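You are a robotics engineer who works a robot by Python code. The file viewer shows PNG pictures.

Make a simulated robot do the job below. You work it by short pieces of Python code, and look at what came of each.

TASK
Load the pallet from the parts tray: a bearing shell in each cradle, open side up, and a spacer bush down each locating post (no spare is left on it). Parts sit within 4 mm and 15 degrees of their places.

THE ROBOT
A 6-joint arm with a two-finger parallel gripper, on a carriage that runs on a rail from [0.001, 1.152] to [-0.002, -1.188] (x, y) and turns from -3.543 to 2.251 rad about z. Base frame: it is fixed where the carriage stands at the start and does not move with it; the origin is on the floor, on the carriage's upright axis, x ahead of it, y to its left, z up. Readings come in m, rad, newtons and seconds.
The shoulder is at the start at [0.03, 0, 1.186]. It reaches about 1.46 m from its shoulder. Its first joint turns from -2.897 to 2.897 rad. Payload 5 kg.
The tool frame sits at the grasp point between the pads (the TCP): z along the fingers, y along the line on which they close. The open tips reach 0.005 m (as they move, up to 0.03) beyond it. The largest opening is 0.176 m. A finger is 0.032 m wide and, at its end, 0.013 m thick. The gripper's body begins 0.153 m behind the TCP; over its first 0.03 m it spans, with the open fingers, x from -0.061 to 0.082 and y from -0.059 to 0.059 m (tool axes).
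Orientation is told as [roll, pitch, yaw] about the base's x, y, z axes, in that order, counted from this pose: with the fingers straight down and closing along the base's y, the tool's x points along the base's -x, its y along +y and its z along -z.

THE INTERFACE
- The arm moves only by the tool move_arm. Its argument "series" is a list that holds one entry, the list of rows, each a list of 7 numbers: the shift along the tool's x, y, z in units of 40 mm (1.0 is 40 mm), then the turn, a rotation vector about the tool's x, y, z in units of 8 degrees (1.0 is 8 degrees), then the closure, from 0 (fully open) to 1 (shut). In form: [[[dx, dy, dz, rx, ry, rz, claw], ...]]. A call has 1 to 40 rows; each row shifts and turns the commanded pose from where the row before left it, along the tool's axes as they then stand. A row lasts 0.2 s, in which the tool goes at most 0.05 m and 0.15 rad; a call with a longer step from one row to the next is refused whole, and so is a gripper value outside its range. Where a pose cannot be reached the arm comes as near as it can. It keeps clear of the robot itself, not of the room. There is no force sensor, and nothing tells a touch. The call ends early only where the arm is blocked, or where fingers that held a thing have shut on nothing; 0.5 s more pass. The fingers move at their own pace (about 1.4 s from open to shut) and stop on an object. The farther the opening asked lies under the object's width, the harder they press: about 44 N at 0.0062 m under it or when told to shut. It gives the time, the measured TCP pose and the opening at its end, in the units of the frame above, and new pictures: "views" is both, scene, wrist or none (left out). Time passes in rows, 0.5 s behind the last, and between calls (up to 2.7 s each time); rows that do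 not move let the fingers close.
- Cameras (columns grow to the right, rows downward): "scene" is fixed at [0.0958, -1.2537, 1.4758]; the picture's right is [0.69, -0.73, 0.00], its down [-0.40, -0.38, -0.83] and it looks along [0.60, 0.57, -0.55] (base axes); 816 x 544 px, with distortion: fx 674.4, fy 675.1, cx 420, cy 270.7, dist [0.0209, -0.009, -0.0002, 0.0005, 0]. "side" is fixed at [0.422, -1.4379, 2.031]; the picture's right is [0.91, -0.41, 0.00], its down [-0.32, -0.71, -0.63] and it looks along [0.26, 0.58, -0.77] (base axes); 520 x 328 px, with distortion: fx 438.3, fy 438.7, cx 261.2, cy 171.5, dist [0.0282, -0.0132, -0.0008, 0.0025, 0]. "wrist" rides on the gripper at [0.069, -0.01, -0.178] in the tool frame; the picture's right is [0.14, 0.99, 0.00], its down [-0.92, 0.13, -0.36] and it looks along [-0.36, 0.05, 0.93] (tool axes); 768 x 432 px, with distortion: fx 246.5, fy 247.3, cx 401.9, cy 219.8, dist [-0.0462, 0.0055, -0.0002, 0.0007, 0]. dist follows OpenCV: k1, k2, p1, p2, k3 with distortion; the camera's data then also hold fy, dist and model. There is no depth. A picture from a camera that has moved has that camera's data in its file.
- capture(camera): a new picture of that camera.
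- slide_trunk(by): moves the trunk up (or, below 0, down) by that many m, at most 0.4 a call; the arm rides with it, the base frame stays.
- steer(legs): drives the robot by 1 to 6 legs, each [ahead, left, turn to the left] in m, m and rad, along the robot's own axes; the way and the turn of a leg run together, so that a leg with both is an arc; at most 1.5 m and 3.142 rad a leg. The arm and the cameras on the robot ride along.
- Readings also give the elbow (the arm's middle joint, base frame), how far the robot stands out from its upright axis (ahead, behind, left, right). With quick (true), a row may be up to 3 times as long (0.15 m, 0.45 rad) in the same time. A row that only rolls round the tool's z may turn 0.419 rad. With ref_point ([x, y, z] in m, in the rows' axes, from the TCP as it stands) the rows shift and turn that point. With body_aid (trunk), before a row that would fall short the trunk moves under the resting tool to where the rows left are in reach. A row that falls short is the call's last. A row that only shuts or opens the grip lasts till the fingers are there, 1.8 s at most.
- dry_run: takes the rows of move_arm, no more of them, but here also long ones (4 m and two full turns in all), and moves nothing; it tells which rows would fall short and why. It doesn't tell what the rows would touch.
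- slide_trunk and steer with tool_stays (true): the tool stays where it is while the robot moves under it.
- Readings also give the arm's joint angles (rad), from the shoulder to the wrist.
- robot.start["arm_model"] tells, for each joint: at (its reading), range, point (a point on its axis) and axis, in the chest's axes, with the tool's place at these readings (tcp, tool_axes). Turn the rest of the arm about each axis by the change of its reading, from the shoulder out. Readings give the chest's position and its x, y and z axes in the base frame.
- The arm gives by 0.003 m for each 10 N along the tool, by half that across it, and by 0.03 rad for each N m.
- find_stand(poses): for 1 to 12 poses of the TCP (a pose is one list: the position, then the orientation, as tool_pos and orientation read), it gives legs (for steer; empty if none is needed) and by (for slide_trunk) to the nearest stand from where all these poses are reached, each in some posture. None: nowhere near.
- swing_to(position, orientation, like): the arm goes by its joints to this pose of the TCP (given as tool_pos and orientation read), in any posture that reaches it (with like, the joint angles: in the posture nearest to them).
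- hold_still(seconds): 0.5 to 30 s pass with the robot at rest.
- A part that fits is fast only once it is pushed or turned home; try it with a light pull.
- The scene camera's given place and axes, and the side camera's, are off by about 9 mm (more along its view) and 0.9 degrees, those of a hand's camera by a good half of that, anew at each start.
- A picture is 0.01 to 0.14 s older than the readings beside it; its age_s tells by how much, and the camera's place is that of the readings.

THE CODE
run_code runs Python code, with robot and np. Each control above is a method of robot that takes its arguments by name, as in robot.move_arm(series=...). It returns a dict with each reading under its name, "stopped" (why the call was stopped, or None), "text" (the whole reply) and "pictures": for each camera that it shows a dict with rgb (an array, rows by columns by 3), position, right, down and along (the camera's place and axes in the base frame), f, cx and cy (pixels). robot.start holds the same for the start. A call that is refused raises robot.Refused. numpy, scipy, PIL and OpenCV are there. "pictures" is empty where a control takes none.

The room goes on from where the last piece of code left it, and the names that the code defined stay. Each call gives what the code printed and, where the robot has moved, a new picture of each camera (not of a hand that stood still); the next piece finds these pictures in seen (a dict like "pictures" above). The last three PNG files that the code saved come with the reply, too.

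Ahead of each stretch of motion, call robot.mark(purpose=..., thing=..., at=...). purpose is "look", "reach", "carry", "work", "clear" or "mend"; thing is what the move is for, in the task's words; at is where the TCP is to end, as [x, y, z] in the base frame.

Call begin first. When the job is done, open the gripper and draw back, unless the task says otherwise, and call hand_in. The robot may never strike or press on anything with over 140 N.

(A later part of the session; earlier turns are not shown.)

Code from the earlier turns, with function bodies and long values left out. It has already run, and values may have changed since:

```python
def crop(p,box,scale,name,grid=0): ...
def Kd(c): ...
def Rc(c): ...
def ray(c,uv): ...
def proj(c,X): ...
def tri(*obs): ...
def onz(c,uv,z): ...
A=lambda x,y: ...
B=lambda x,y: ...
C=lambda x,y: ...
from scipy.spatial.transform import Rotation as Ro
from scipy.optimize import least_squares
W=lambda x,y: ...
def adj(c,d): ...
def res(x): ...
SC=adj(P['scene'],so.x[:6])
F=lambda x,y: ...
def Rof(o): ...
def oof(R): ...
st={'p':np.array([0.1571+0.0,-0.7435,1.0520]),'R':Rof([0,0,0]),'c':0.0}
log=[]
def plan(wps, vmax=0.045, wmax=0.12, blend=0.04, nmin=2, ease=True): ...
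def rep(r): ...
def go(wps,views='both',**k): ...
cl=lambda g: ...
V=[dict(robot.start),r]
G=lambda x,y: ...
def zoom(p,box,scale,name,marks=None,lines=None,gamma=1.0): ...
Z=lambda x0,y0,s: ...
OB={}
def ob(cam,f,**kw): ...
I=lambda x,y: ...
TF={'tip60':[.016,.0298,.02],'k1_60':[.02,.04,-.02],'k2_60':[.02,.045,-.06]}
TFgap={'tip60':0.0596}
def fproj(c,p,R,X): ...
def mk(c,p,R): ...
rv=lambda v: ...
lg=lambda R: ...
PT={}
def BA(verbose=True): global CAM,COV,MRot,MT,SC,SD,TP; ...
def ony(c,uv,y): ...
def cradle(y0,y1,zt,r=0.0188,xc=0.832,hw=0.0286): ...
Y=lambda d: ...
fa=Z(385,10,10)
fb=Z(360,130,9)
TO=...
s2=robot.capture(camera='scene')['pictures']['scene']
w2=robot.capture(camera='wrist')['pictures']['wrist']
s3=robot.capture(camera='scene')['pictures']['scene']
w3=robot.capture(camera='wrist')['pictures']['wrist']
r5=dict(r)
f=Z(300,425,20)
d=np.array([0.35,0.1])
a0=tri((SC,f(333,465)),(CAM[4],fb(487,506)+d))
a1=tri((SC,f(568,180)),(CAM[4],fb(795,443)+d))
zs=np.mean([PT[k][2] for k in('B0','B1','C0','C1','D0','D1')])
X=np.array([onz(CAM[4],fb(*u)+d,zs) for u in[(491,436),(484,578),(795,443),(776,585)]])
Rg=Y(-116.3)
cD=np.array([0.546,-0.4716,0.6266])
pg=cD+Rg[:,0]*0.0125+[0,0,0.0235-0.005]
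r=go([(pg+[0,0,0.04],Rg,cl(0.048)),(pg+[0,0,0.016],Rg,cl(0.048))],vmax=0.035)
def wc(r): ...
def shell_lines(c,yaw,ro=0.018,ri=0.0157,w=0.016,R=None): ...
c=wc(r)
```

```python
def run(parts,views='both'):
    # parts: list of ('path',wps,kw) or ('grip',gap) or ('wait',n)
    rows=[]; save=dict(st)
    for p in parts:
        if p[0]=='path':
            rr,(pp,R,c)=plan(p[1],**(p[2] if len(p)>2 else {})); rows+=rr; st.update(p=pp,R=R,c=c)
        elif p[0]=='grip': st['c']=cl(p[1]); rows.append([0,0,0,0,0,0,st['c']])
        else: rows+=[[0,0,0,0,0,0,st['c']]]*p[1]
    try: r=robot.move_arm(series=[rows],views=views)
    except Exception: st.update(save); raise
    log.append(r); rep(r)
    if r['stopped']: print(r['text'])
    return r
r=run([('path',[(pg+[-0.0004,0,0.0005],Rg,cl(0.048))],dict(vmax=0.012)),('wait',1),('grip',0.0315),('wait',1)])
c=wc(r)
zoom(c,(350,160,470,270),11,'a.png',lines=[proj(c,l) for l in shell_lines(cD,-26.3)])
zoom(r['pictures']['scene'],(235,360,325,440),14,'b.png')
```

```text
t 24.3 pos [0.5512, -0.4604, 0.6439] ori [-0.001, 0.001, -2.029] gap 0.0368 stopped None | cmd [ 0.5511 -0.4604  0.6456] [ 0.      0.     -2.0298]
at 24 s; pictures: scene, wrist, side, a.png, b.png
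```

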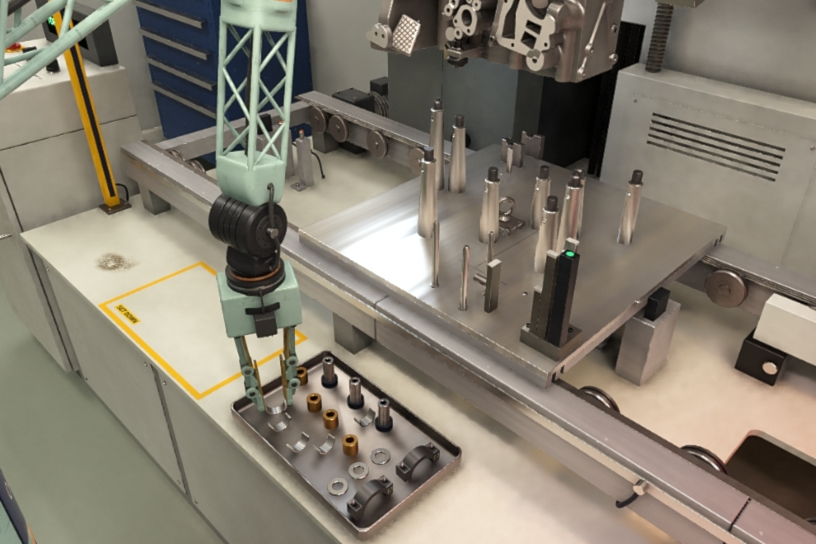

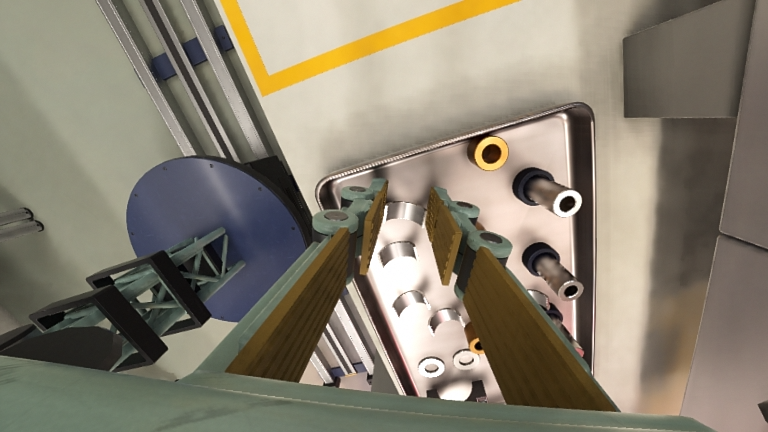

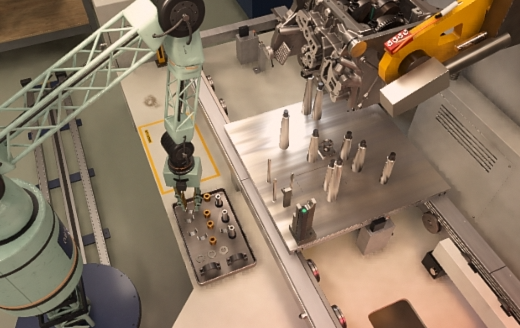

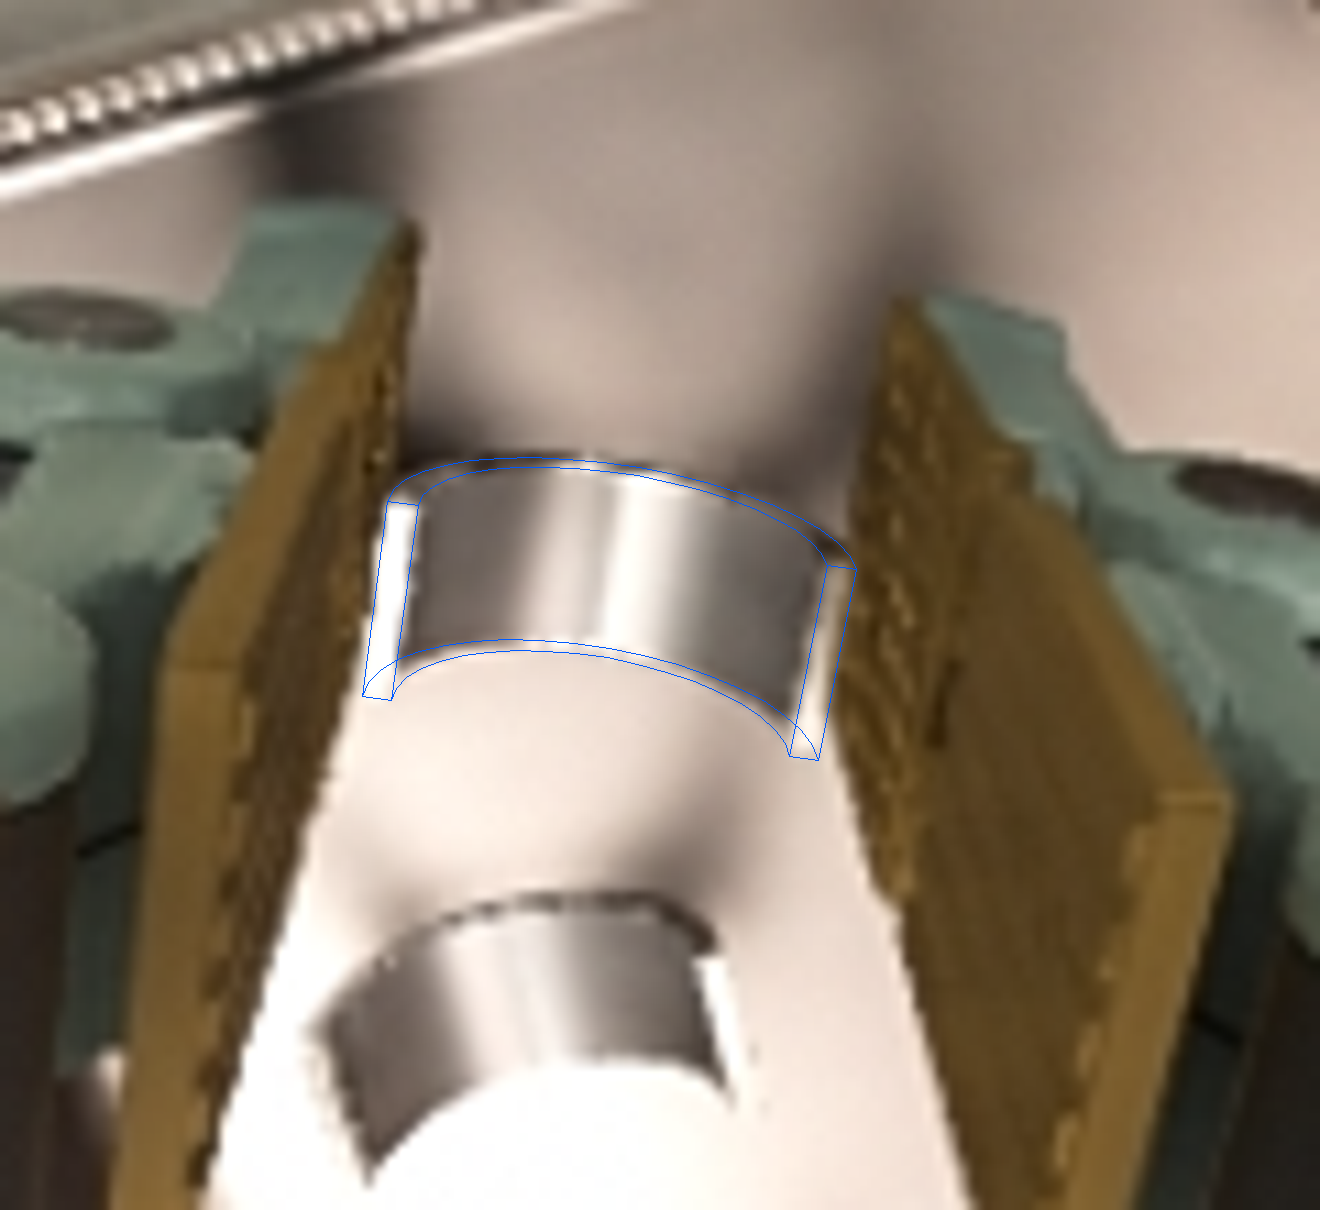

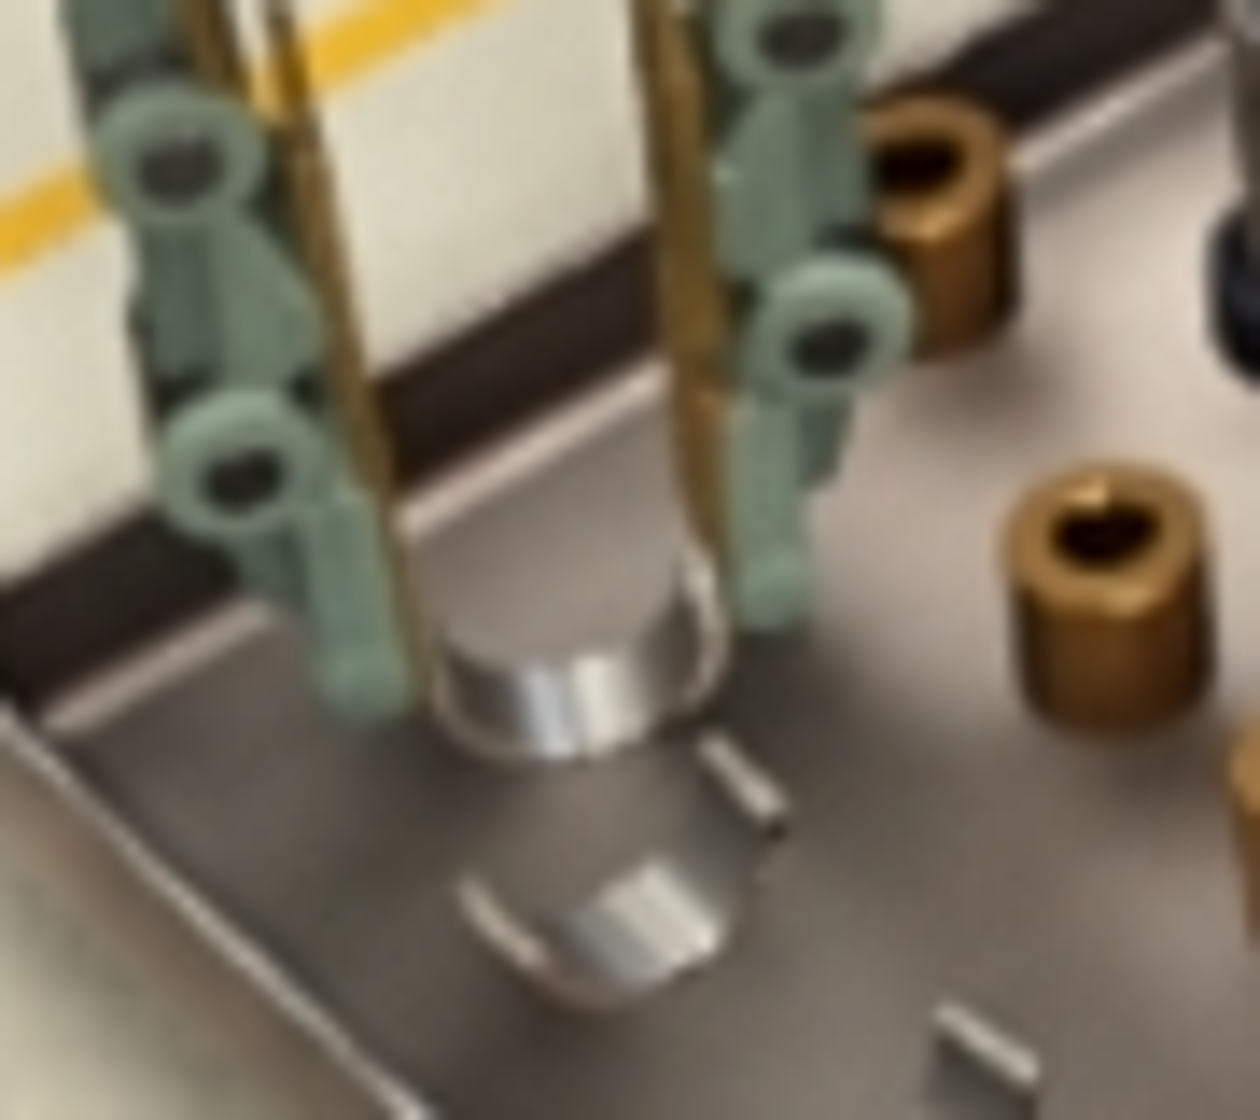

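```python
Rp=Y(-90); c_=st['c']
wps=[([0.555,-0.475,0.75],Rg,c_),([0.69,-0.74,0.975],Rp,c_),([0.832,-0.775,0.985],Rp,c_),([0.832,-0.788,0.958],Rp,c_)]
print(robot.dry_run(series=[plan(wps,blend=.07,vmax=.04)[0]])['text'])
robot.mark(purpose='carry',thing='bearing shell to the low cradle',at=[0.832,-0.7943,0.935])
r=run([('path',wps,dict(blend=.07,vmax=.04)),('wait',1)]); V.append(r)
c=wc(r); L=cradle(-.8324,-.8154,.9764)+cradle(-.8154,-.802,.910)
zoom(c,(330,150,490,300),9,'a.png',lines=[proj(c,l) for l in L])
zoom(c,(330,150,490,300),9,'c.png')
zoom(r['pictures']['scene'],(505,225,605,335),11,'b.png')
```

```text
every row is in reach
t 28.4 pos [0.8304, -0.7868, 0.9585] ori [0.005, 0.0, -1.571] gap 0.0368 stopped None | cmd [ 0.832 -0.788  0.958] [ 0.      0.     -1.5708]
at 28 s; pictures: scene, wrist, side, a.png, c.png, b.png
```

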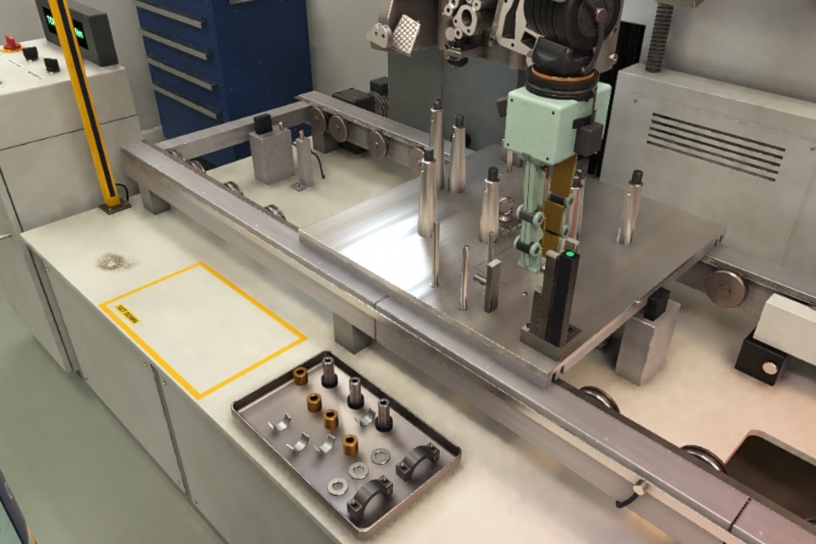

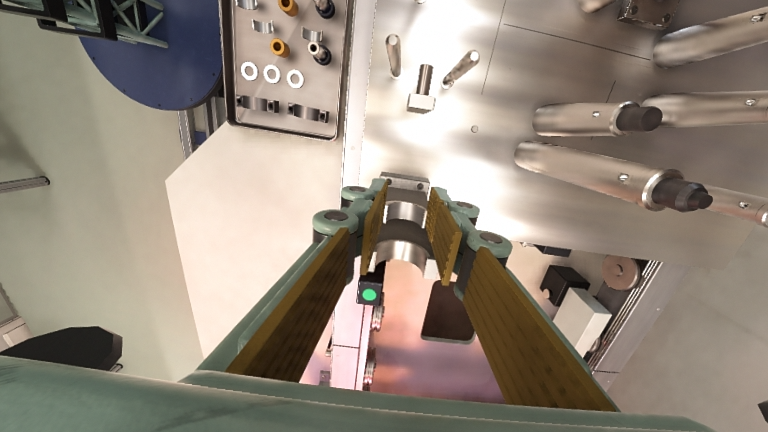

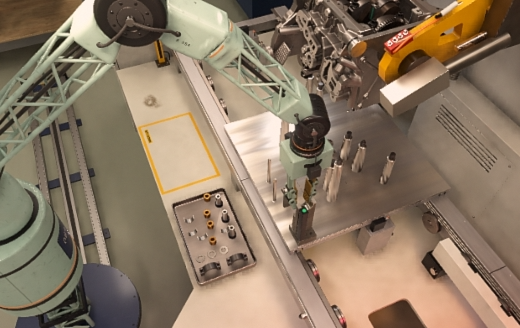

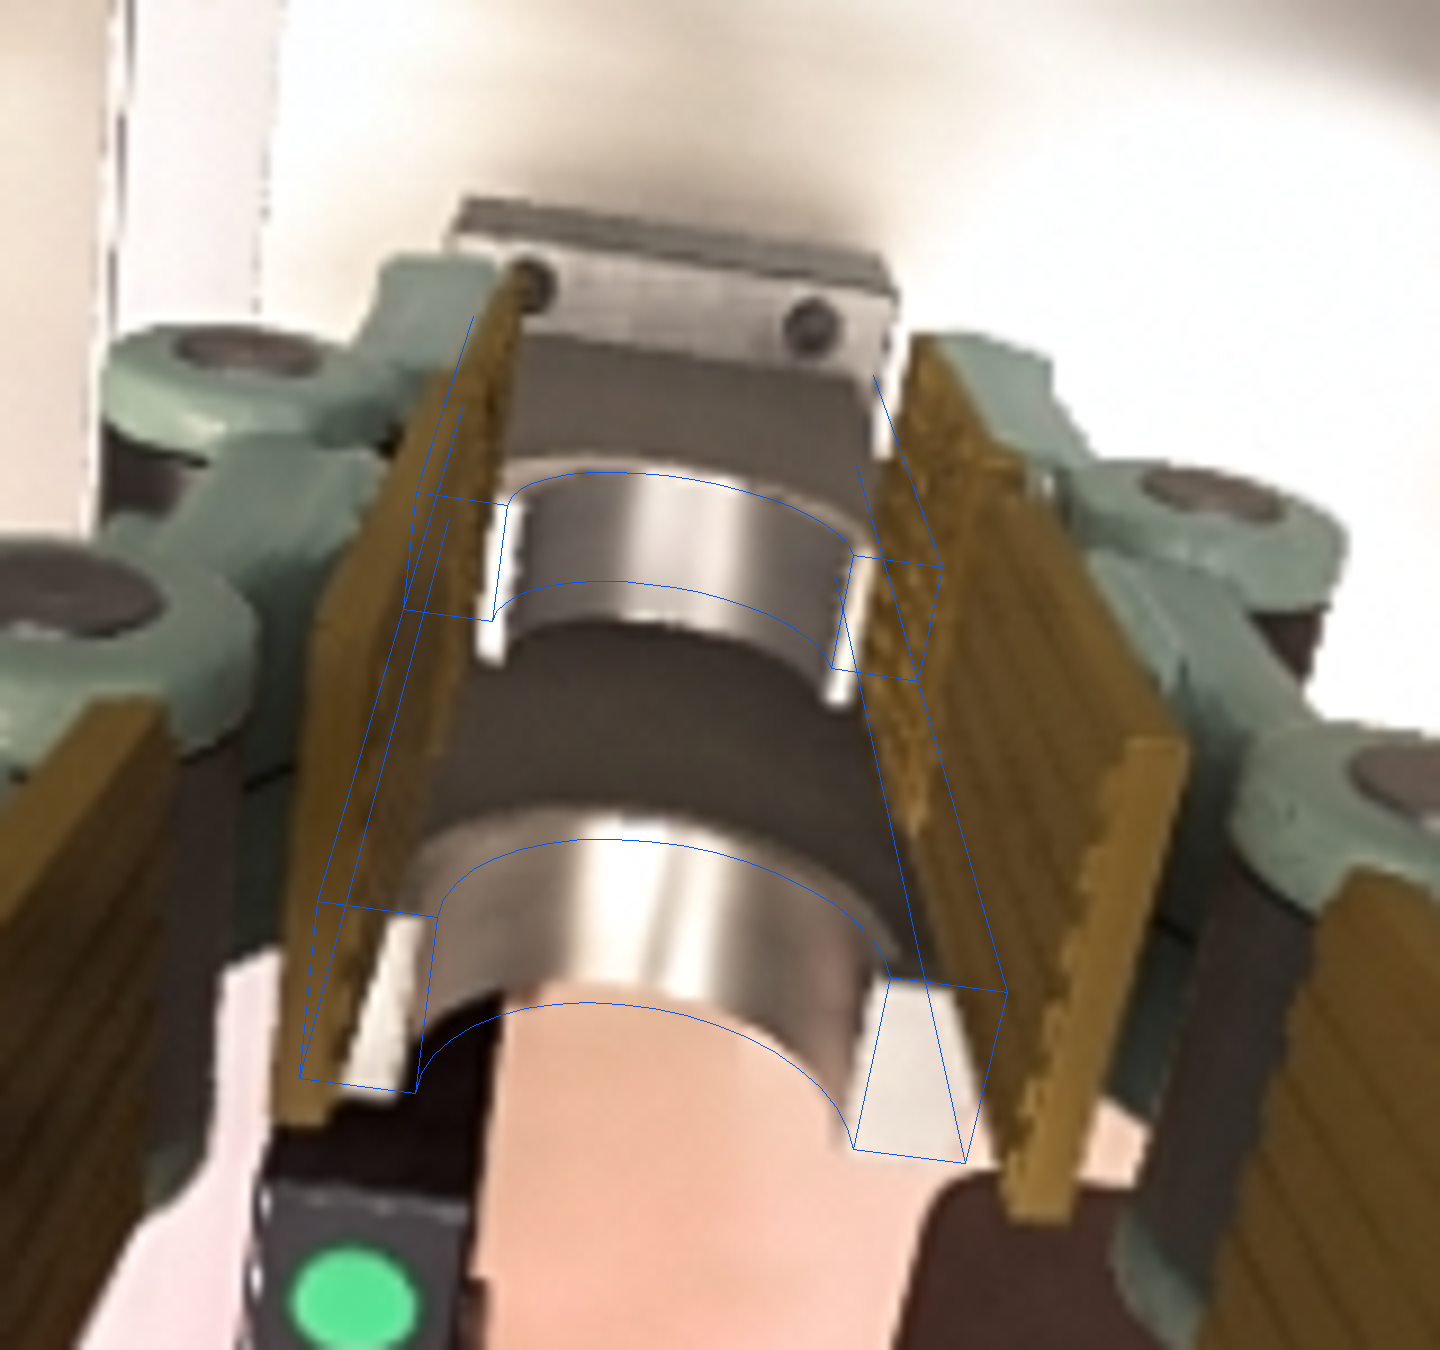

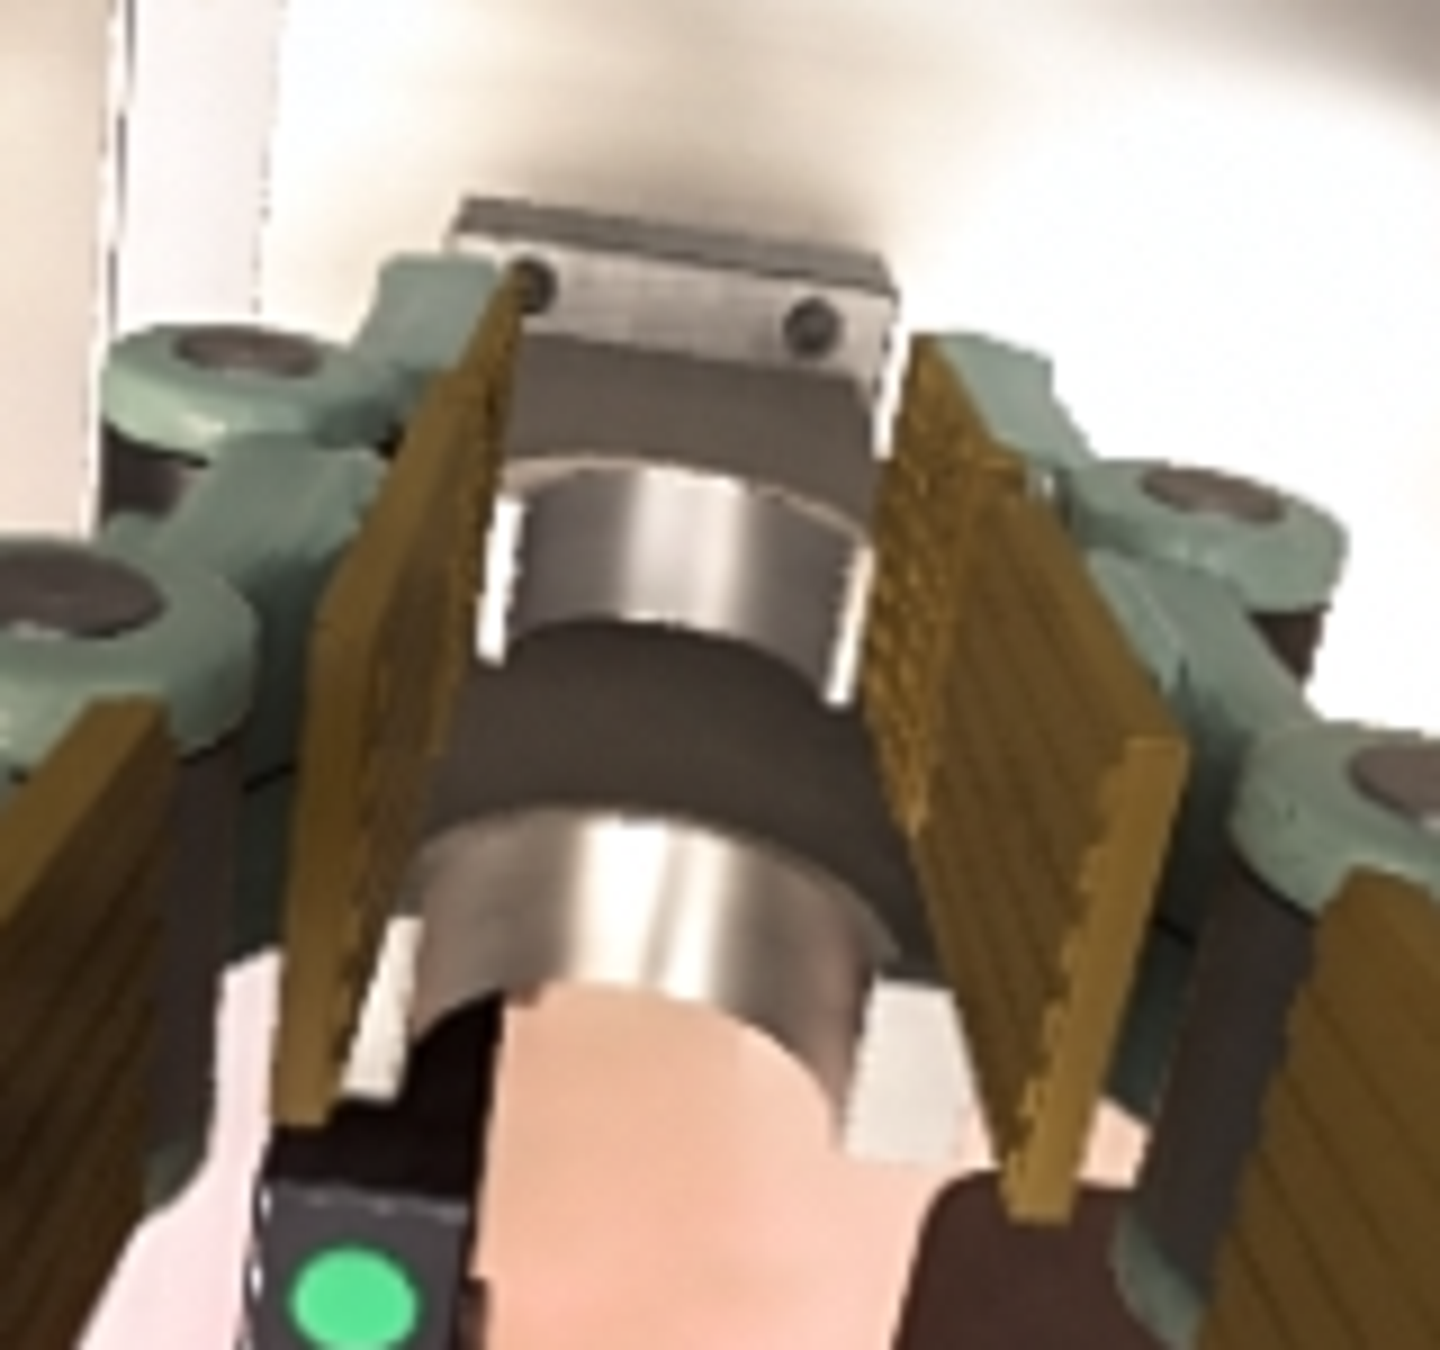

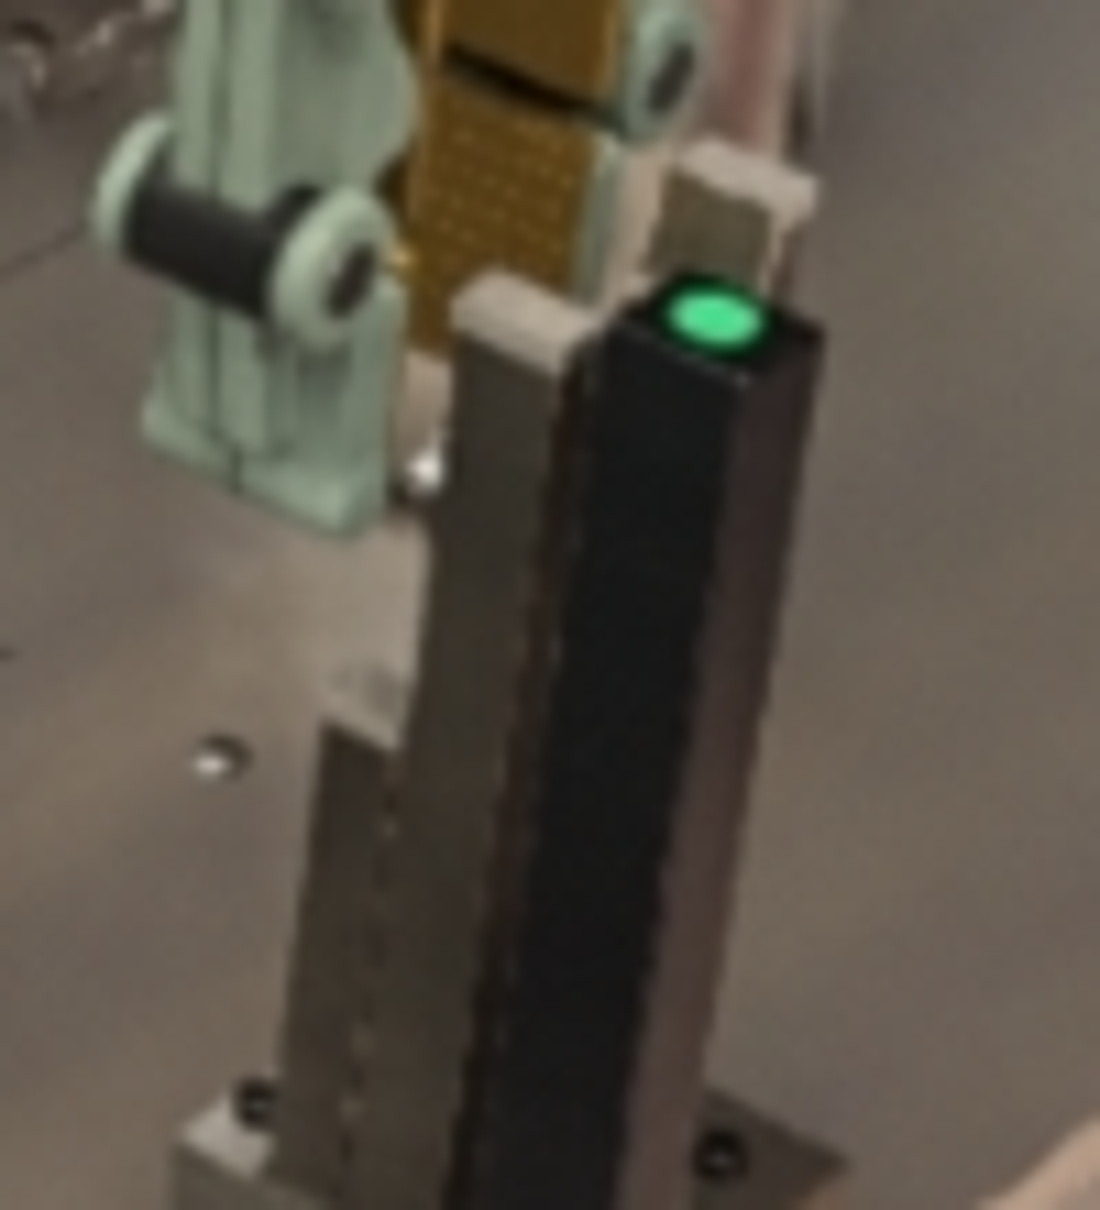

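```python
w=V[6]['pictures']['wrist']
zoom(w,(350,215,450,315),14,'a.png',gamma=.8)
zoom(w,(370,20,500,145),11,'b.png')
zoom(w,(225,0,355,110),10,'c.png')
```

```text
at 28 s; pictures: a.png, b.png, c.png
```

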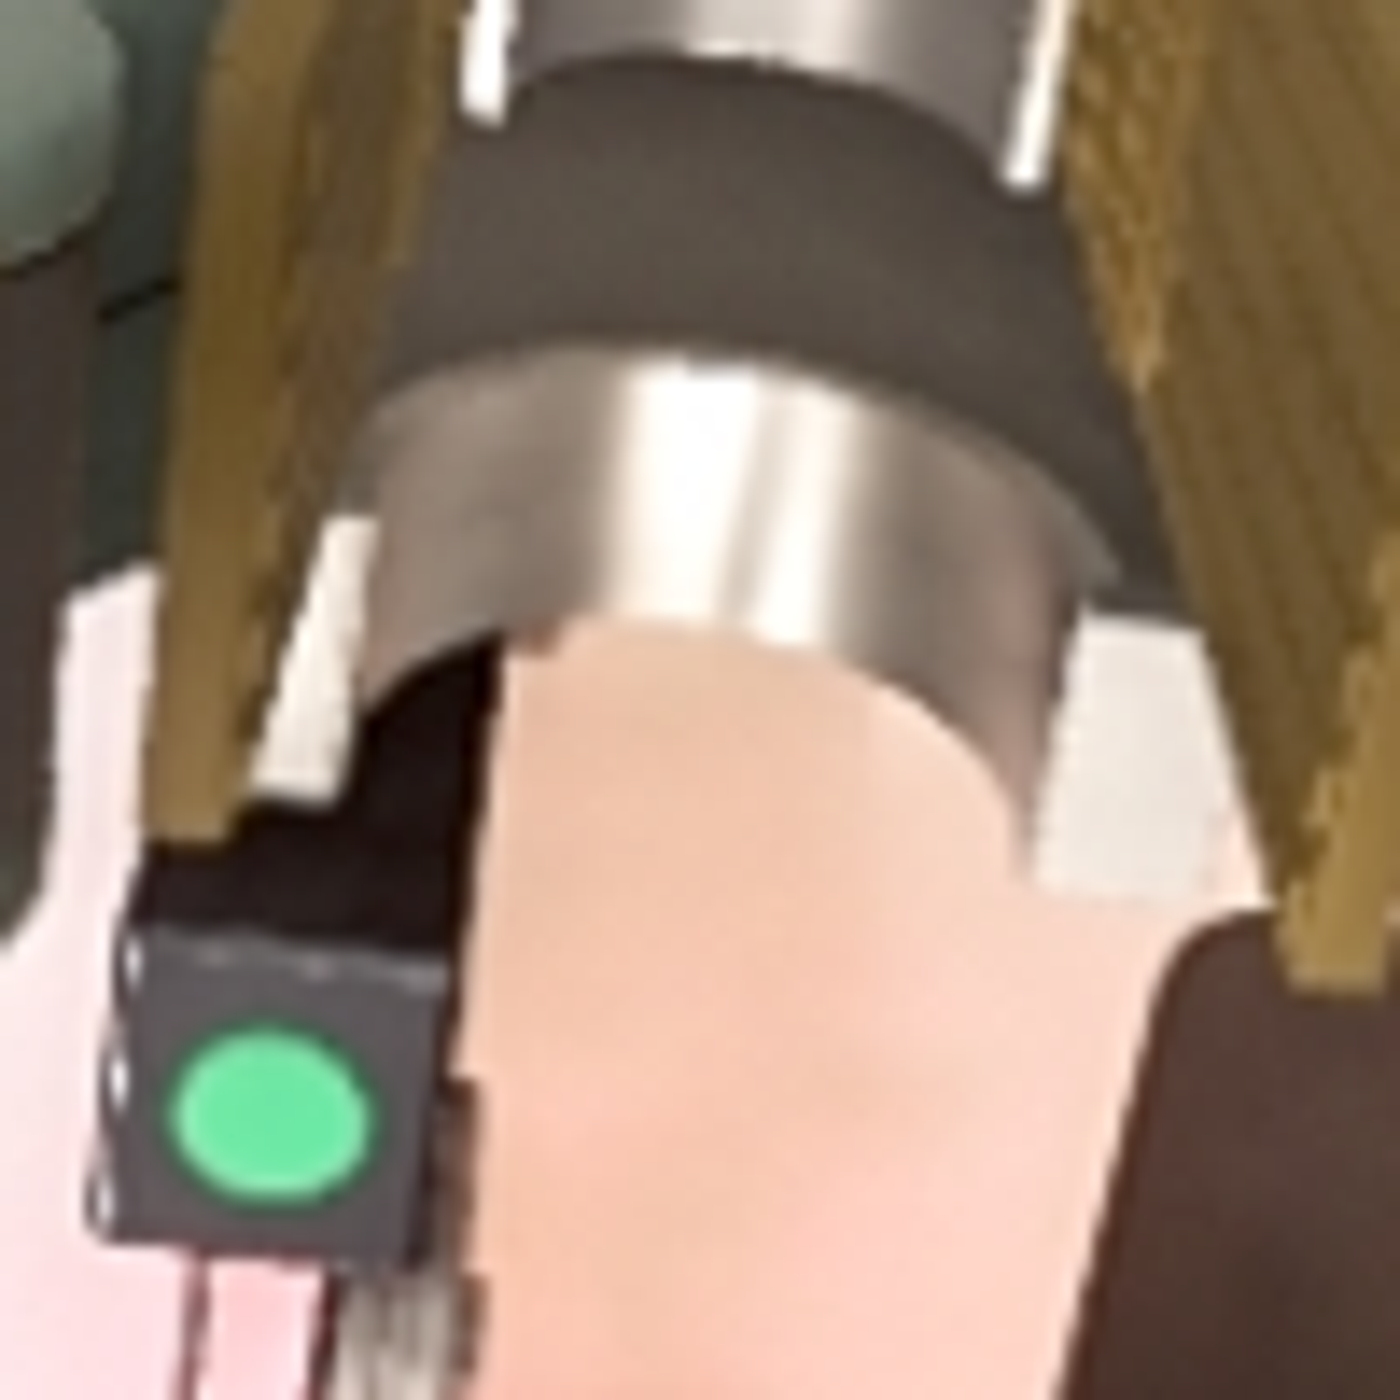

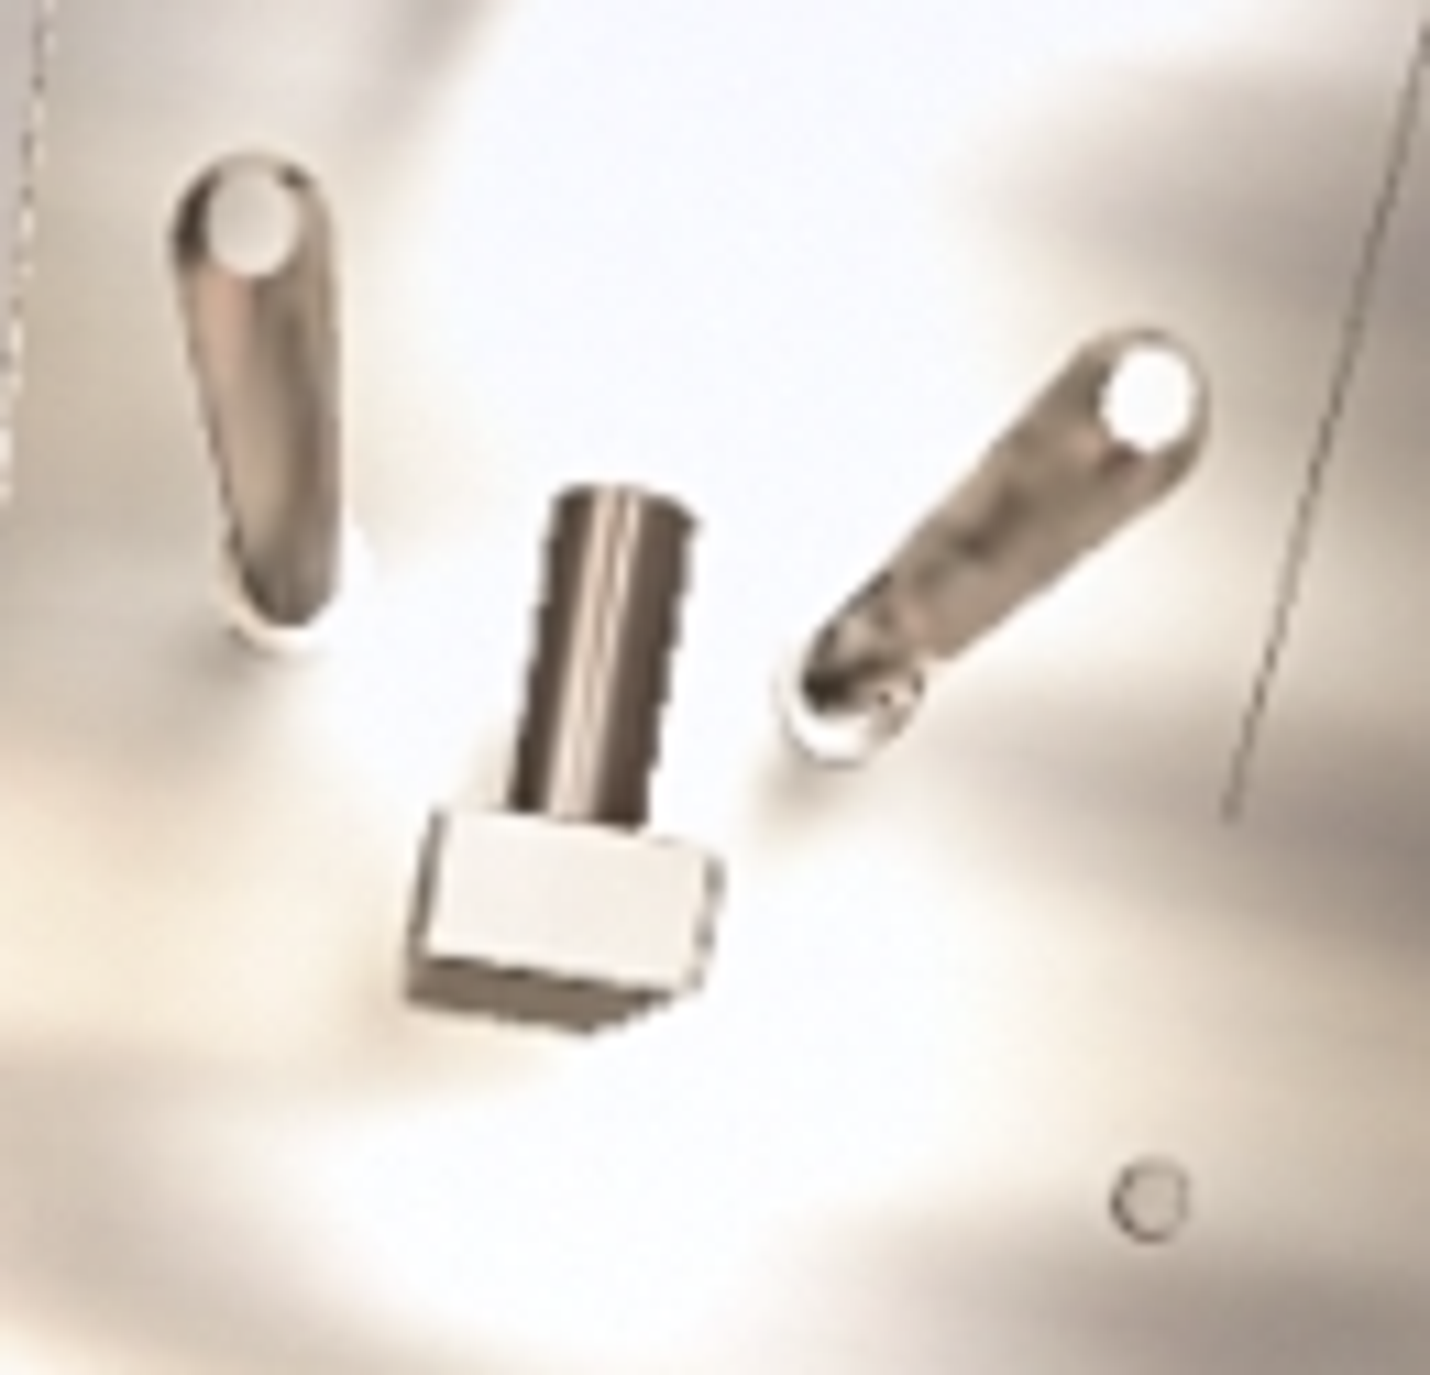

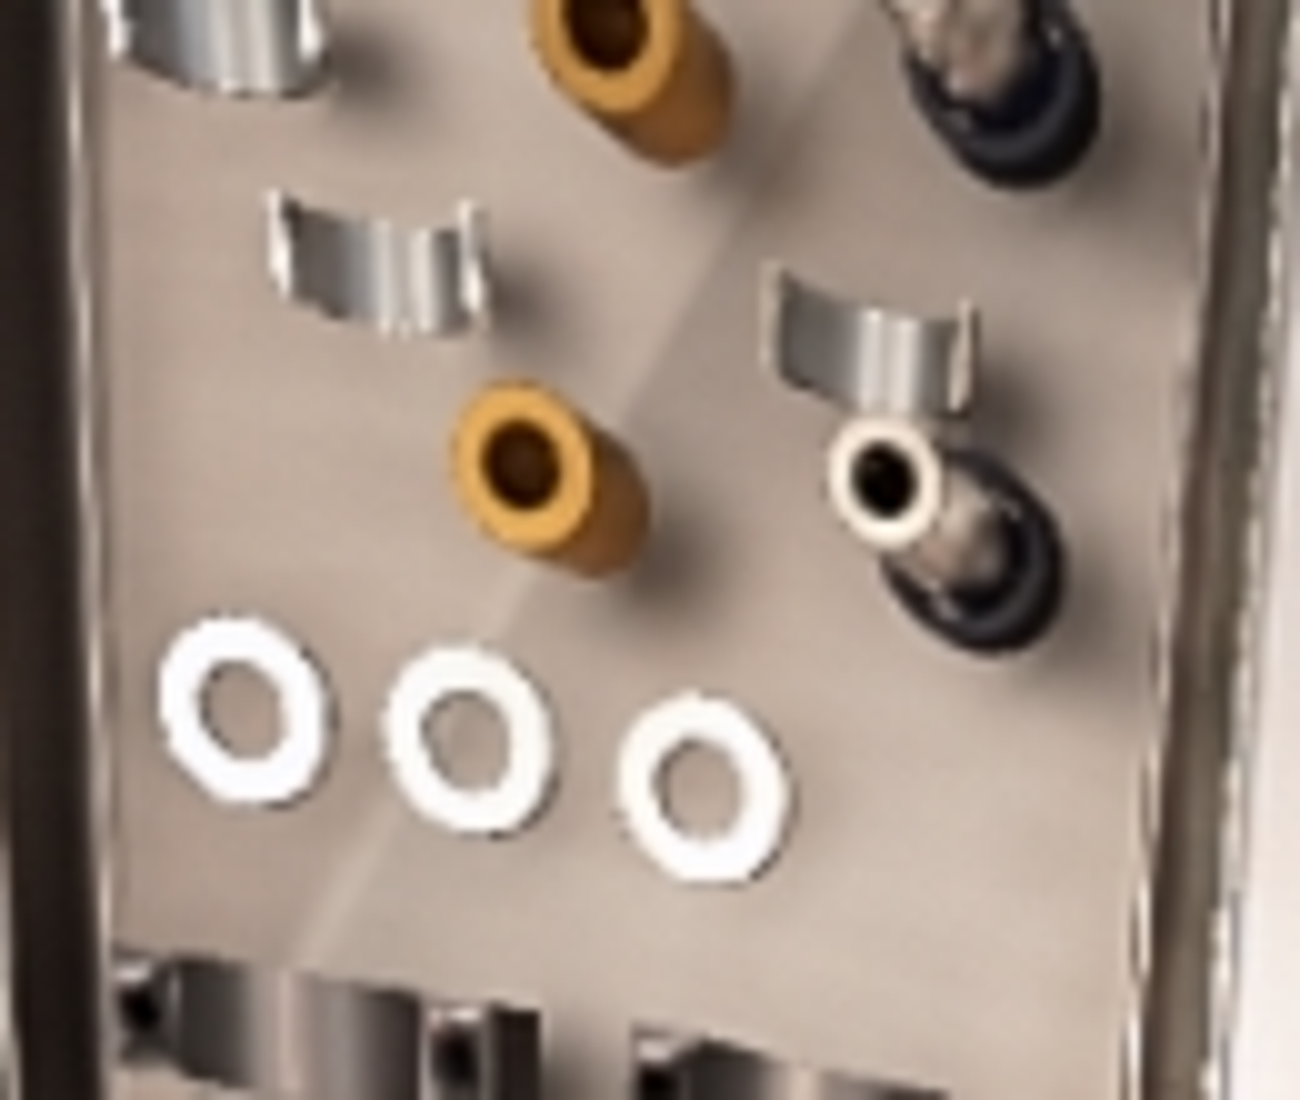

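```python
fa=Z(350,215,14); fb=Z(370,20,11); fc=Z(225,0,10); fd=Z(330,150,9); fs=Z(505,225,11); f3=Z(285,85,12)
ob(6,fa,green=(270,1115),hc=(378,522),hd=(335,803),hf=(1087,612),he=(1035,888),hh=(1200,910))
ob(6,fb,post2top=(250,222),post3top=(1147,396),blk=(570,900),dimple=(1151,1200),post2bot=(288,570),post3bot=(850,680))
ob(6,fc,bush4=(522,464),pin3=(884,479),w3=(243,710),w2=(468,740),w1=(701,788),bush3=(606,22))
ob(6,fd,bolt=(527,286),bolt3=(811,327))
ob(3,f3,bolt3=(1091,822),hc=(708,478),hd=(492,454),he=(470,942),hf=(680,970),hh=(458,1058),lb=(1008,392),lc=(1000,497))
ob('scene',fs,lb=(320,700),hA=(527,322),hB=(746,179),green=(716,318))
ob(5,Z(420,40,5),bush1=(319,562),pin1=(665,792))
ob(5,Z(350,160,11),D0=(395,543),D1=(797,600),C0=(338,1025),C1=(708,955))
TF.update(tip37=[.0156,.0184,.024],k1_37=[.017,.036,-.02]); TFgap['tip37']=0.0368
TO+=[(6,'w','tip37',1,-1,Z(350,160,11)(422,230)),(6,'w','tip37',1,1,Z(350,160,11)(892,295)),(6,'w','k1_37',1,-1,fd(248,352)),(6,'w','k1_37',1,1,fd(1212,494)),(6,'scene','k1_37',-1,-1,fs(350,276)),(6,'scene','k1_37',-1,1,fs(668,74))]
BA()
print(TP[6][0],oof(TP[6][1]))
```

```text
cost 91.73482289085479 n 310
[[ 0.0049  0.0099 -0.0017 -0.0044 -0.011   0.0127]
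 [ 0.0014  0.0045  0.002  -0.0127  0.0056  0.0082]
 [-0.008  -0.0021  0.0004  0.0051 -0.0059 -0.0099]] mount sd [0.0003 0.0002 0.0027 0.0008 0.0009 0.0009]
big [('scene', 'palletcorner', array([-1.3,  0.1])), (0, 'w1', array([0.2, 0.9]))]
[[ 0.0002  0.0003 -0.0002 -0.002  -0.0009 -0.0003]
 [-0.0003  0.     -0.0001  0.0004 -0.0004 -0.0011]
 [-0.0003  0.0001 -0.0004 -0.0012  0.0005 -0.0006]
 [-0.0004  0.0001  0.0005  0.001  -0.0002  0.0008]
 [-0.0001  0.0011  0.     -0.0003 -0.0008 -0.    ]
 [-0.0003  0.0001  0.0001 -0.0011  0.0008  0.0015]
 [ 0.0008 -0.0002  0.0001  0.0004  0.0003  0.0007]]
{'tip60': array([0.0156, 0.03  , 0.0234]), 'k1_60': array([ 0.017 ,  0.0477, -0.0214]), 'k2_60': array([ 0.0169,  0.049 , -0.0714]), 'tip48': array([0.0153, 0.0238, 0.0231]), 'k1_48': array([ 0.017 ,  0.0418, -0.0213]), 'k2_48': array([ 0.017 ,  0.0429, -0.0715]), 'tip37': array([0.0148, 0.0182, 0.0255]), 'k1_37': array([ 0.017 ,  0.0357, -0.0216])}
bush1 [ 0.6237 -0.4403  0.6336] [0.4 0.4 2.8]
bush2 [ 0.5989 -0.5123  0.6336] [0.4 0.4 2.8]
bush3 [ 0.5941 -0.563   0.6335] [0.4 0.4 2.8]
bush4 [ 0.5795 -0.6306  0.6335] [0.4 0.4 2.8]
w1 [ 0.6042 -0.6762  0.6129] [0.4 0.4 2.8]
w2 [ 0.5596 -0.6737  0.613 ] [0.4 0.4 2.8]
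w3 [ 0.516  -0.6739  0.6129] [0.4 0.4 2.8]
pin1 [ 0.658  -0.4815  0.6656] [0.4 0.4 2.8]
pin3 [ 0.6552 -0.6311  0.6655] [0.4 0.4 2.8]
post1top [ 0.8182 -0.5921  0.933 ] [0.5 0.5 2.8]
post1bot [ 0.8167 -0.5936  0.8087] [0.5 0.7 2.9]
post2top [ 0.8029 -0.6708  0.9258] [0.3 0.3 2.7]
post2bot [ 0.8022 -0.6712  0.8071] [0.4 0.4 2.8]
post3top [ 0.8637 -0.6718  0.9267] [0.4 0.4 2.8]
green [ 0.8115 -0.8476  0.9859] [0.4 0.4 2.7]
blk [ 0.8325 -0.7059  0.8968] [0.4 0.3 2.8]
palletcorner [ 0.7709 -0.8646  0.8064] [0.5 0.7 2.8]
tall1 [ 1.1864 -0.7475  0.9522] [1.5 0.8 3. ]
tall2 [ 1.0069 -0.5568  0.954 ] [2.  1.7 3.2]
tall3 [ 0.9402 -0.4577  0.9838] [0.9 1.3 2.9]
tall4 [ 1.1177 -0.5942  0.9339] [1.8 1.2 3.2]
y1 [ 0.7133 -0.3441  0.6068] [0.7 1.  3.1]
y2 [ 0.4659 -0.3481  0.6141] [0.7 4.  7.6]
hA [ 0.8077 -0.8235  0.9769] [0.4 0.4 2.7]
hB [ 0.8554 -0.8238  0.9771] [0.5 0.4 2.7]
bolt [ 0.8112 -0.7959  0.8342] [0.4 0.4 2.8]
post3bot [ 0.8677 -0.6677  0.7801] [ 1.9  2.5 13.8]
dimple [ 0.9095 -0.7191  0.8058] [0.5 0.5 2.9]
bolt2 [ 0.8482 -0.8476  0.8329] [1.6 1.  3.1]
D0 [ 0.5313 -0.4642  0.6273] [0.4 0.4 2.8]
D1 [ 0.5616 -0.4792  0.6272] [0.4 0.4 2.8]
C0 [ 0.5114 -0.5063  0.6258] [0.4 0.4 2.8]
C1 [ 0.5449 -0.509   0.6264] [0.4 0.4 2.8]
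B0 [ 0.5057 -0.5673  0.6276] [0.4 0.4 2.8]
B1 [ 0.539  -0.5649  0.6274] [0.4 0.4 2.9]
pin2 [ 0.6568 -0.5565  0.6654] [0.4 0.4 2.8]
hc [ 0.8128 -0.8151  0.9785] [0.4 0.6 3. ]
hd [ 0.8129 -0.8307  0.9812] [0.4 0.7 2.9]
hf [ 0.8502 -0.8146  0.9791] [0.5 0.6 3. ]
he [ 0.8503 -0.8313  0.9798] [0.5 0.7 3. ]
hh [ 0.8599 -0.8323  0.9785] [0.5 0.7 3. ]
bolt3 [ 0.8513 -0.7963  0.8323] [0.7 0.9 5.2]
lb [ 0.8029 -0.8022  0.9098] [0.4 0.4 2.8]
[ 0.8312 -0.787   0.9586] [ 0.0047  0.0004 -1.5703]
at 28 s; pictures: none, as the robot has not moved
```

```python
c6=CAM[6]
for n in('hc','hd','hf','he','hh'): print(n,onz(c6,OB[n][6],0.977),onz(CAM[3],OB[n][3],0.977))
def arcfit(obs,y0):
    def rs(x):
        o=[]
        for c,u in obs:
            a=np.linspace(np.pi*.95,2.05*np.pi,2000); Q=proj(c,np.c_[x[0]+x[3]*np.cos(a),a*0+x[1],x[2]+x[3]*np.sin(a)])
            i=np.argmin(np.linalg.norm(Q[:-1]-u,axis=1)); t=Q[i+1]-Q[i]; t/=np.linalg.norm(t); o.append(t[0]*(u[1]-Q[i][1])-t[1]*(u[0]-Q[i][0]))
        return o
    s=least_squares(rs,[.8316,y0,.977,.019],x_scale=.001,diff_step=1e-5); return s.x,np.round(s.fun,1)
print(arcfit([(c6,fa(*u)) for u in[(380,408),(470,362),(580,345),(700,345),(850,378),(980,440),(1070,510),(1115,575)]]+[(CAM[3],f3(*u)) for u in[(742,465),(760,560),(760,650),(757,730),(750,815),(728,890),(700,968)]],-.8153))
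print(arcfit([(c6,fa(*u)) for u in[(365,715),(420,662),(490,632),(600,618),(750,635),(880,680),(970,760),(1010,830)]]+[(CAM[3],f3(*u)) for u in[(545,490),(553,560),(553,622),(550,700),(540,790),(520,860)]],-.8323))
print('low face foot',[onz(c6,fd(*u),0.8315) for u in[(540,332),(850,372)]])
# shell in tool frame
cT=mk(c6,MT,MRot)
for zt in(0.0175,):
    X=np.array([onz(cT,u,zt) for u in[fd(510,497),fa(482,125),fd(863,548),fa(1020,190)]]); print(X,X.mean(0))
p,R=TP[6]; print('shell world',p+R@X.mean(0))
```

```text
hc [ 0.8129 -0.816   0.977 ] [ 0.8127 -0.8153  0.977 ]
hd [ 0.8125 -0.8335  0.977 ] [ 0.8132 -0.832   0.977 ]
hf [ 0.8506 -0.8157  0.977 ] [ 0.8504 -0.815   0.977 ]
he [ 0.8511 -0.8332  0.977 ] [ 0.8506 -0.8321  0.977 ]
hh [ 0.8603 -0.8333  0.977 ] [ 0.8602 -0.8327  0.977 ]
(array([ 0.8311, -0.815 ,  0.9744,  0.021 ]), array([ 0.1, -0.1, -0.1, -0.3, -0.1,  0.4,  0.3, -0.3,  0.1,  0. ,  0.1, -0.1, -0.4,  0.2,  0.1]))
(array([ 0.8312, -0.8321,  0.9739,  0.0184]), array([ 0.2,  0.1, -0. ,  0. ,  0. , -0.3,  0.2, -0.1, -0.6, -0.1,  0.2,  0.2,  0.1,  0.2]))
low face foot [array([ 0.8138, -0.8028,  0.8315]), array([ 0.8578, -0.802 ,  0.8315])]
[[-0.004  -0.0166  0.0175]
 [-0.021  -0.0164  0.0175]
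 [-0.0041  0.0166  0.0175]
 [-0.0203  0.0169  0.0175]] [-0.0123  0.0001  0.0175]
shell world [ 0.8315 -0.7993  0.9411]
at 28 s; pictures: none, as the robot has not moved
```

```python
p0=st['p'].copy()
r=run([('path',[(p0+[0,-0.0068,-0.008],Rp,c_),(p0+[0,-0.0076,-0.0240],Rp,c_)],dict(vmax=0.007)),('wait',1)]); V.append(r)
c=wc(r); L=cradle(-.8325,-.8154,.977,xc=.8316)+cradle(-.8154,-.8022,.910,xc=.8316)
zoom(c,(330,150,490,330),8,'a.png',lines=[proj(c,l) for l in L],marks=[proj(c,PT[k]) for k in('green','bolt3')])
zoom(r['pictures']['scene'],(505,235,585,325),14,'b.png')
zoom(c,(370,10,510,145),9,'c.png',marks=[proj(c,PT[k]) for k in('post2top','post3top','blk','dimple')])
```

```text
t 29.9 pos [0.8313, -0.7945, 0.9351] ori [0.001, -0.002, -1.57] gap 0.0368 stopped None | cmd [ 0.832  -0.7956  0.934 ] [ 0.      0.     -1.5708]
at 30 s; pictures: scene, wrist, side, a.png, b.png, c.png
```

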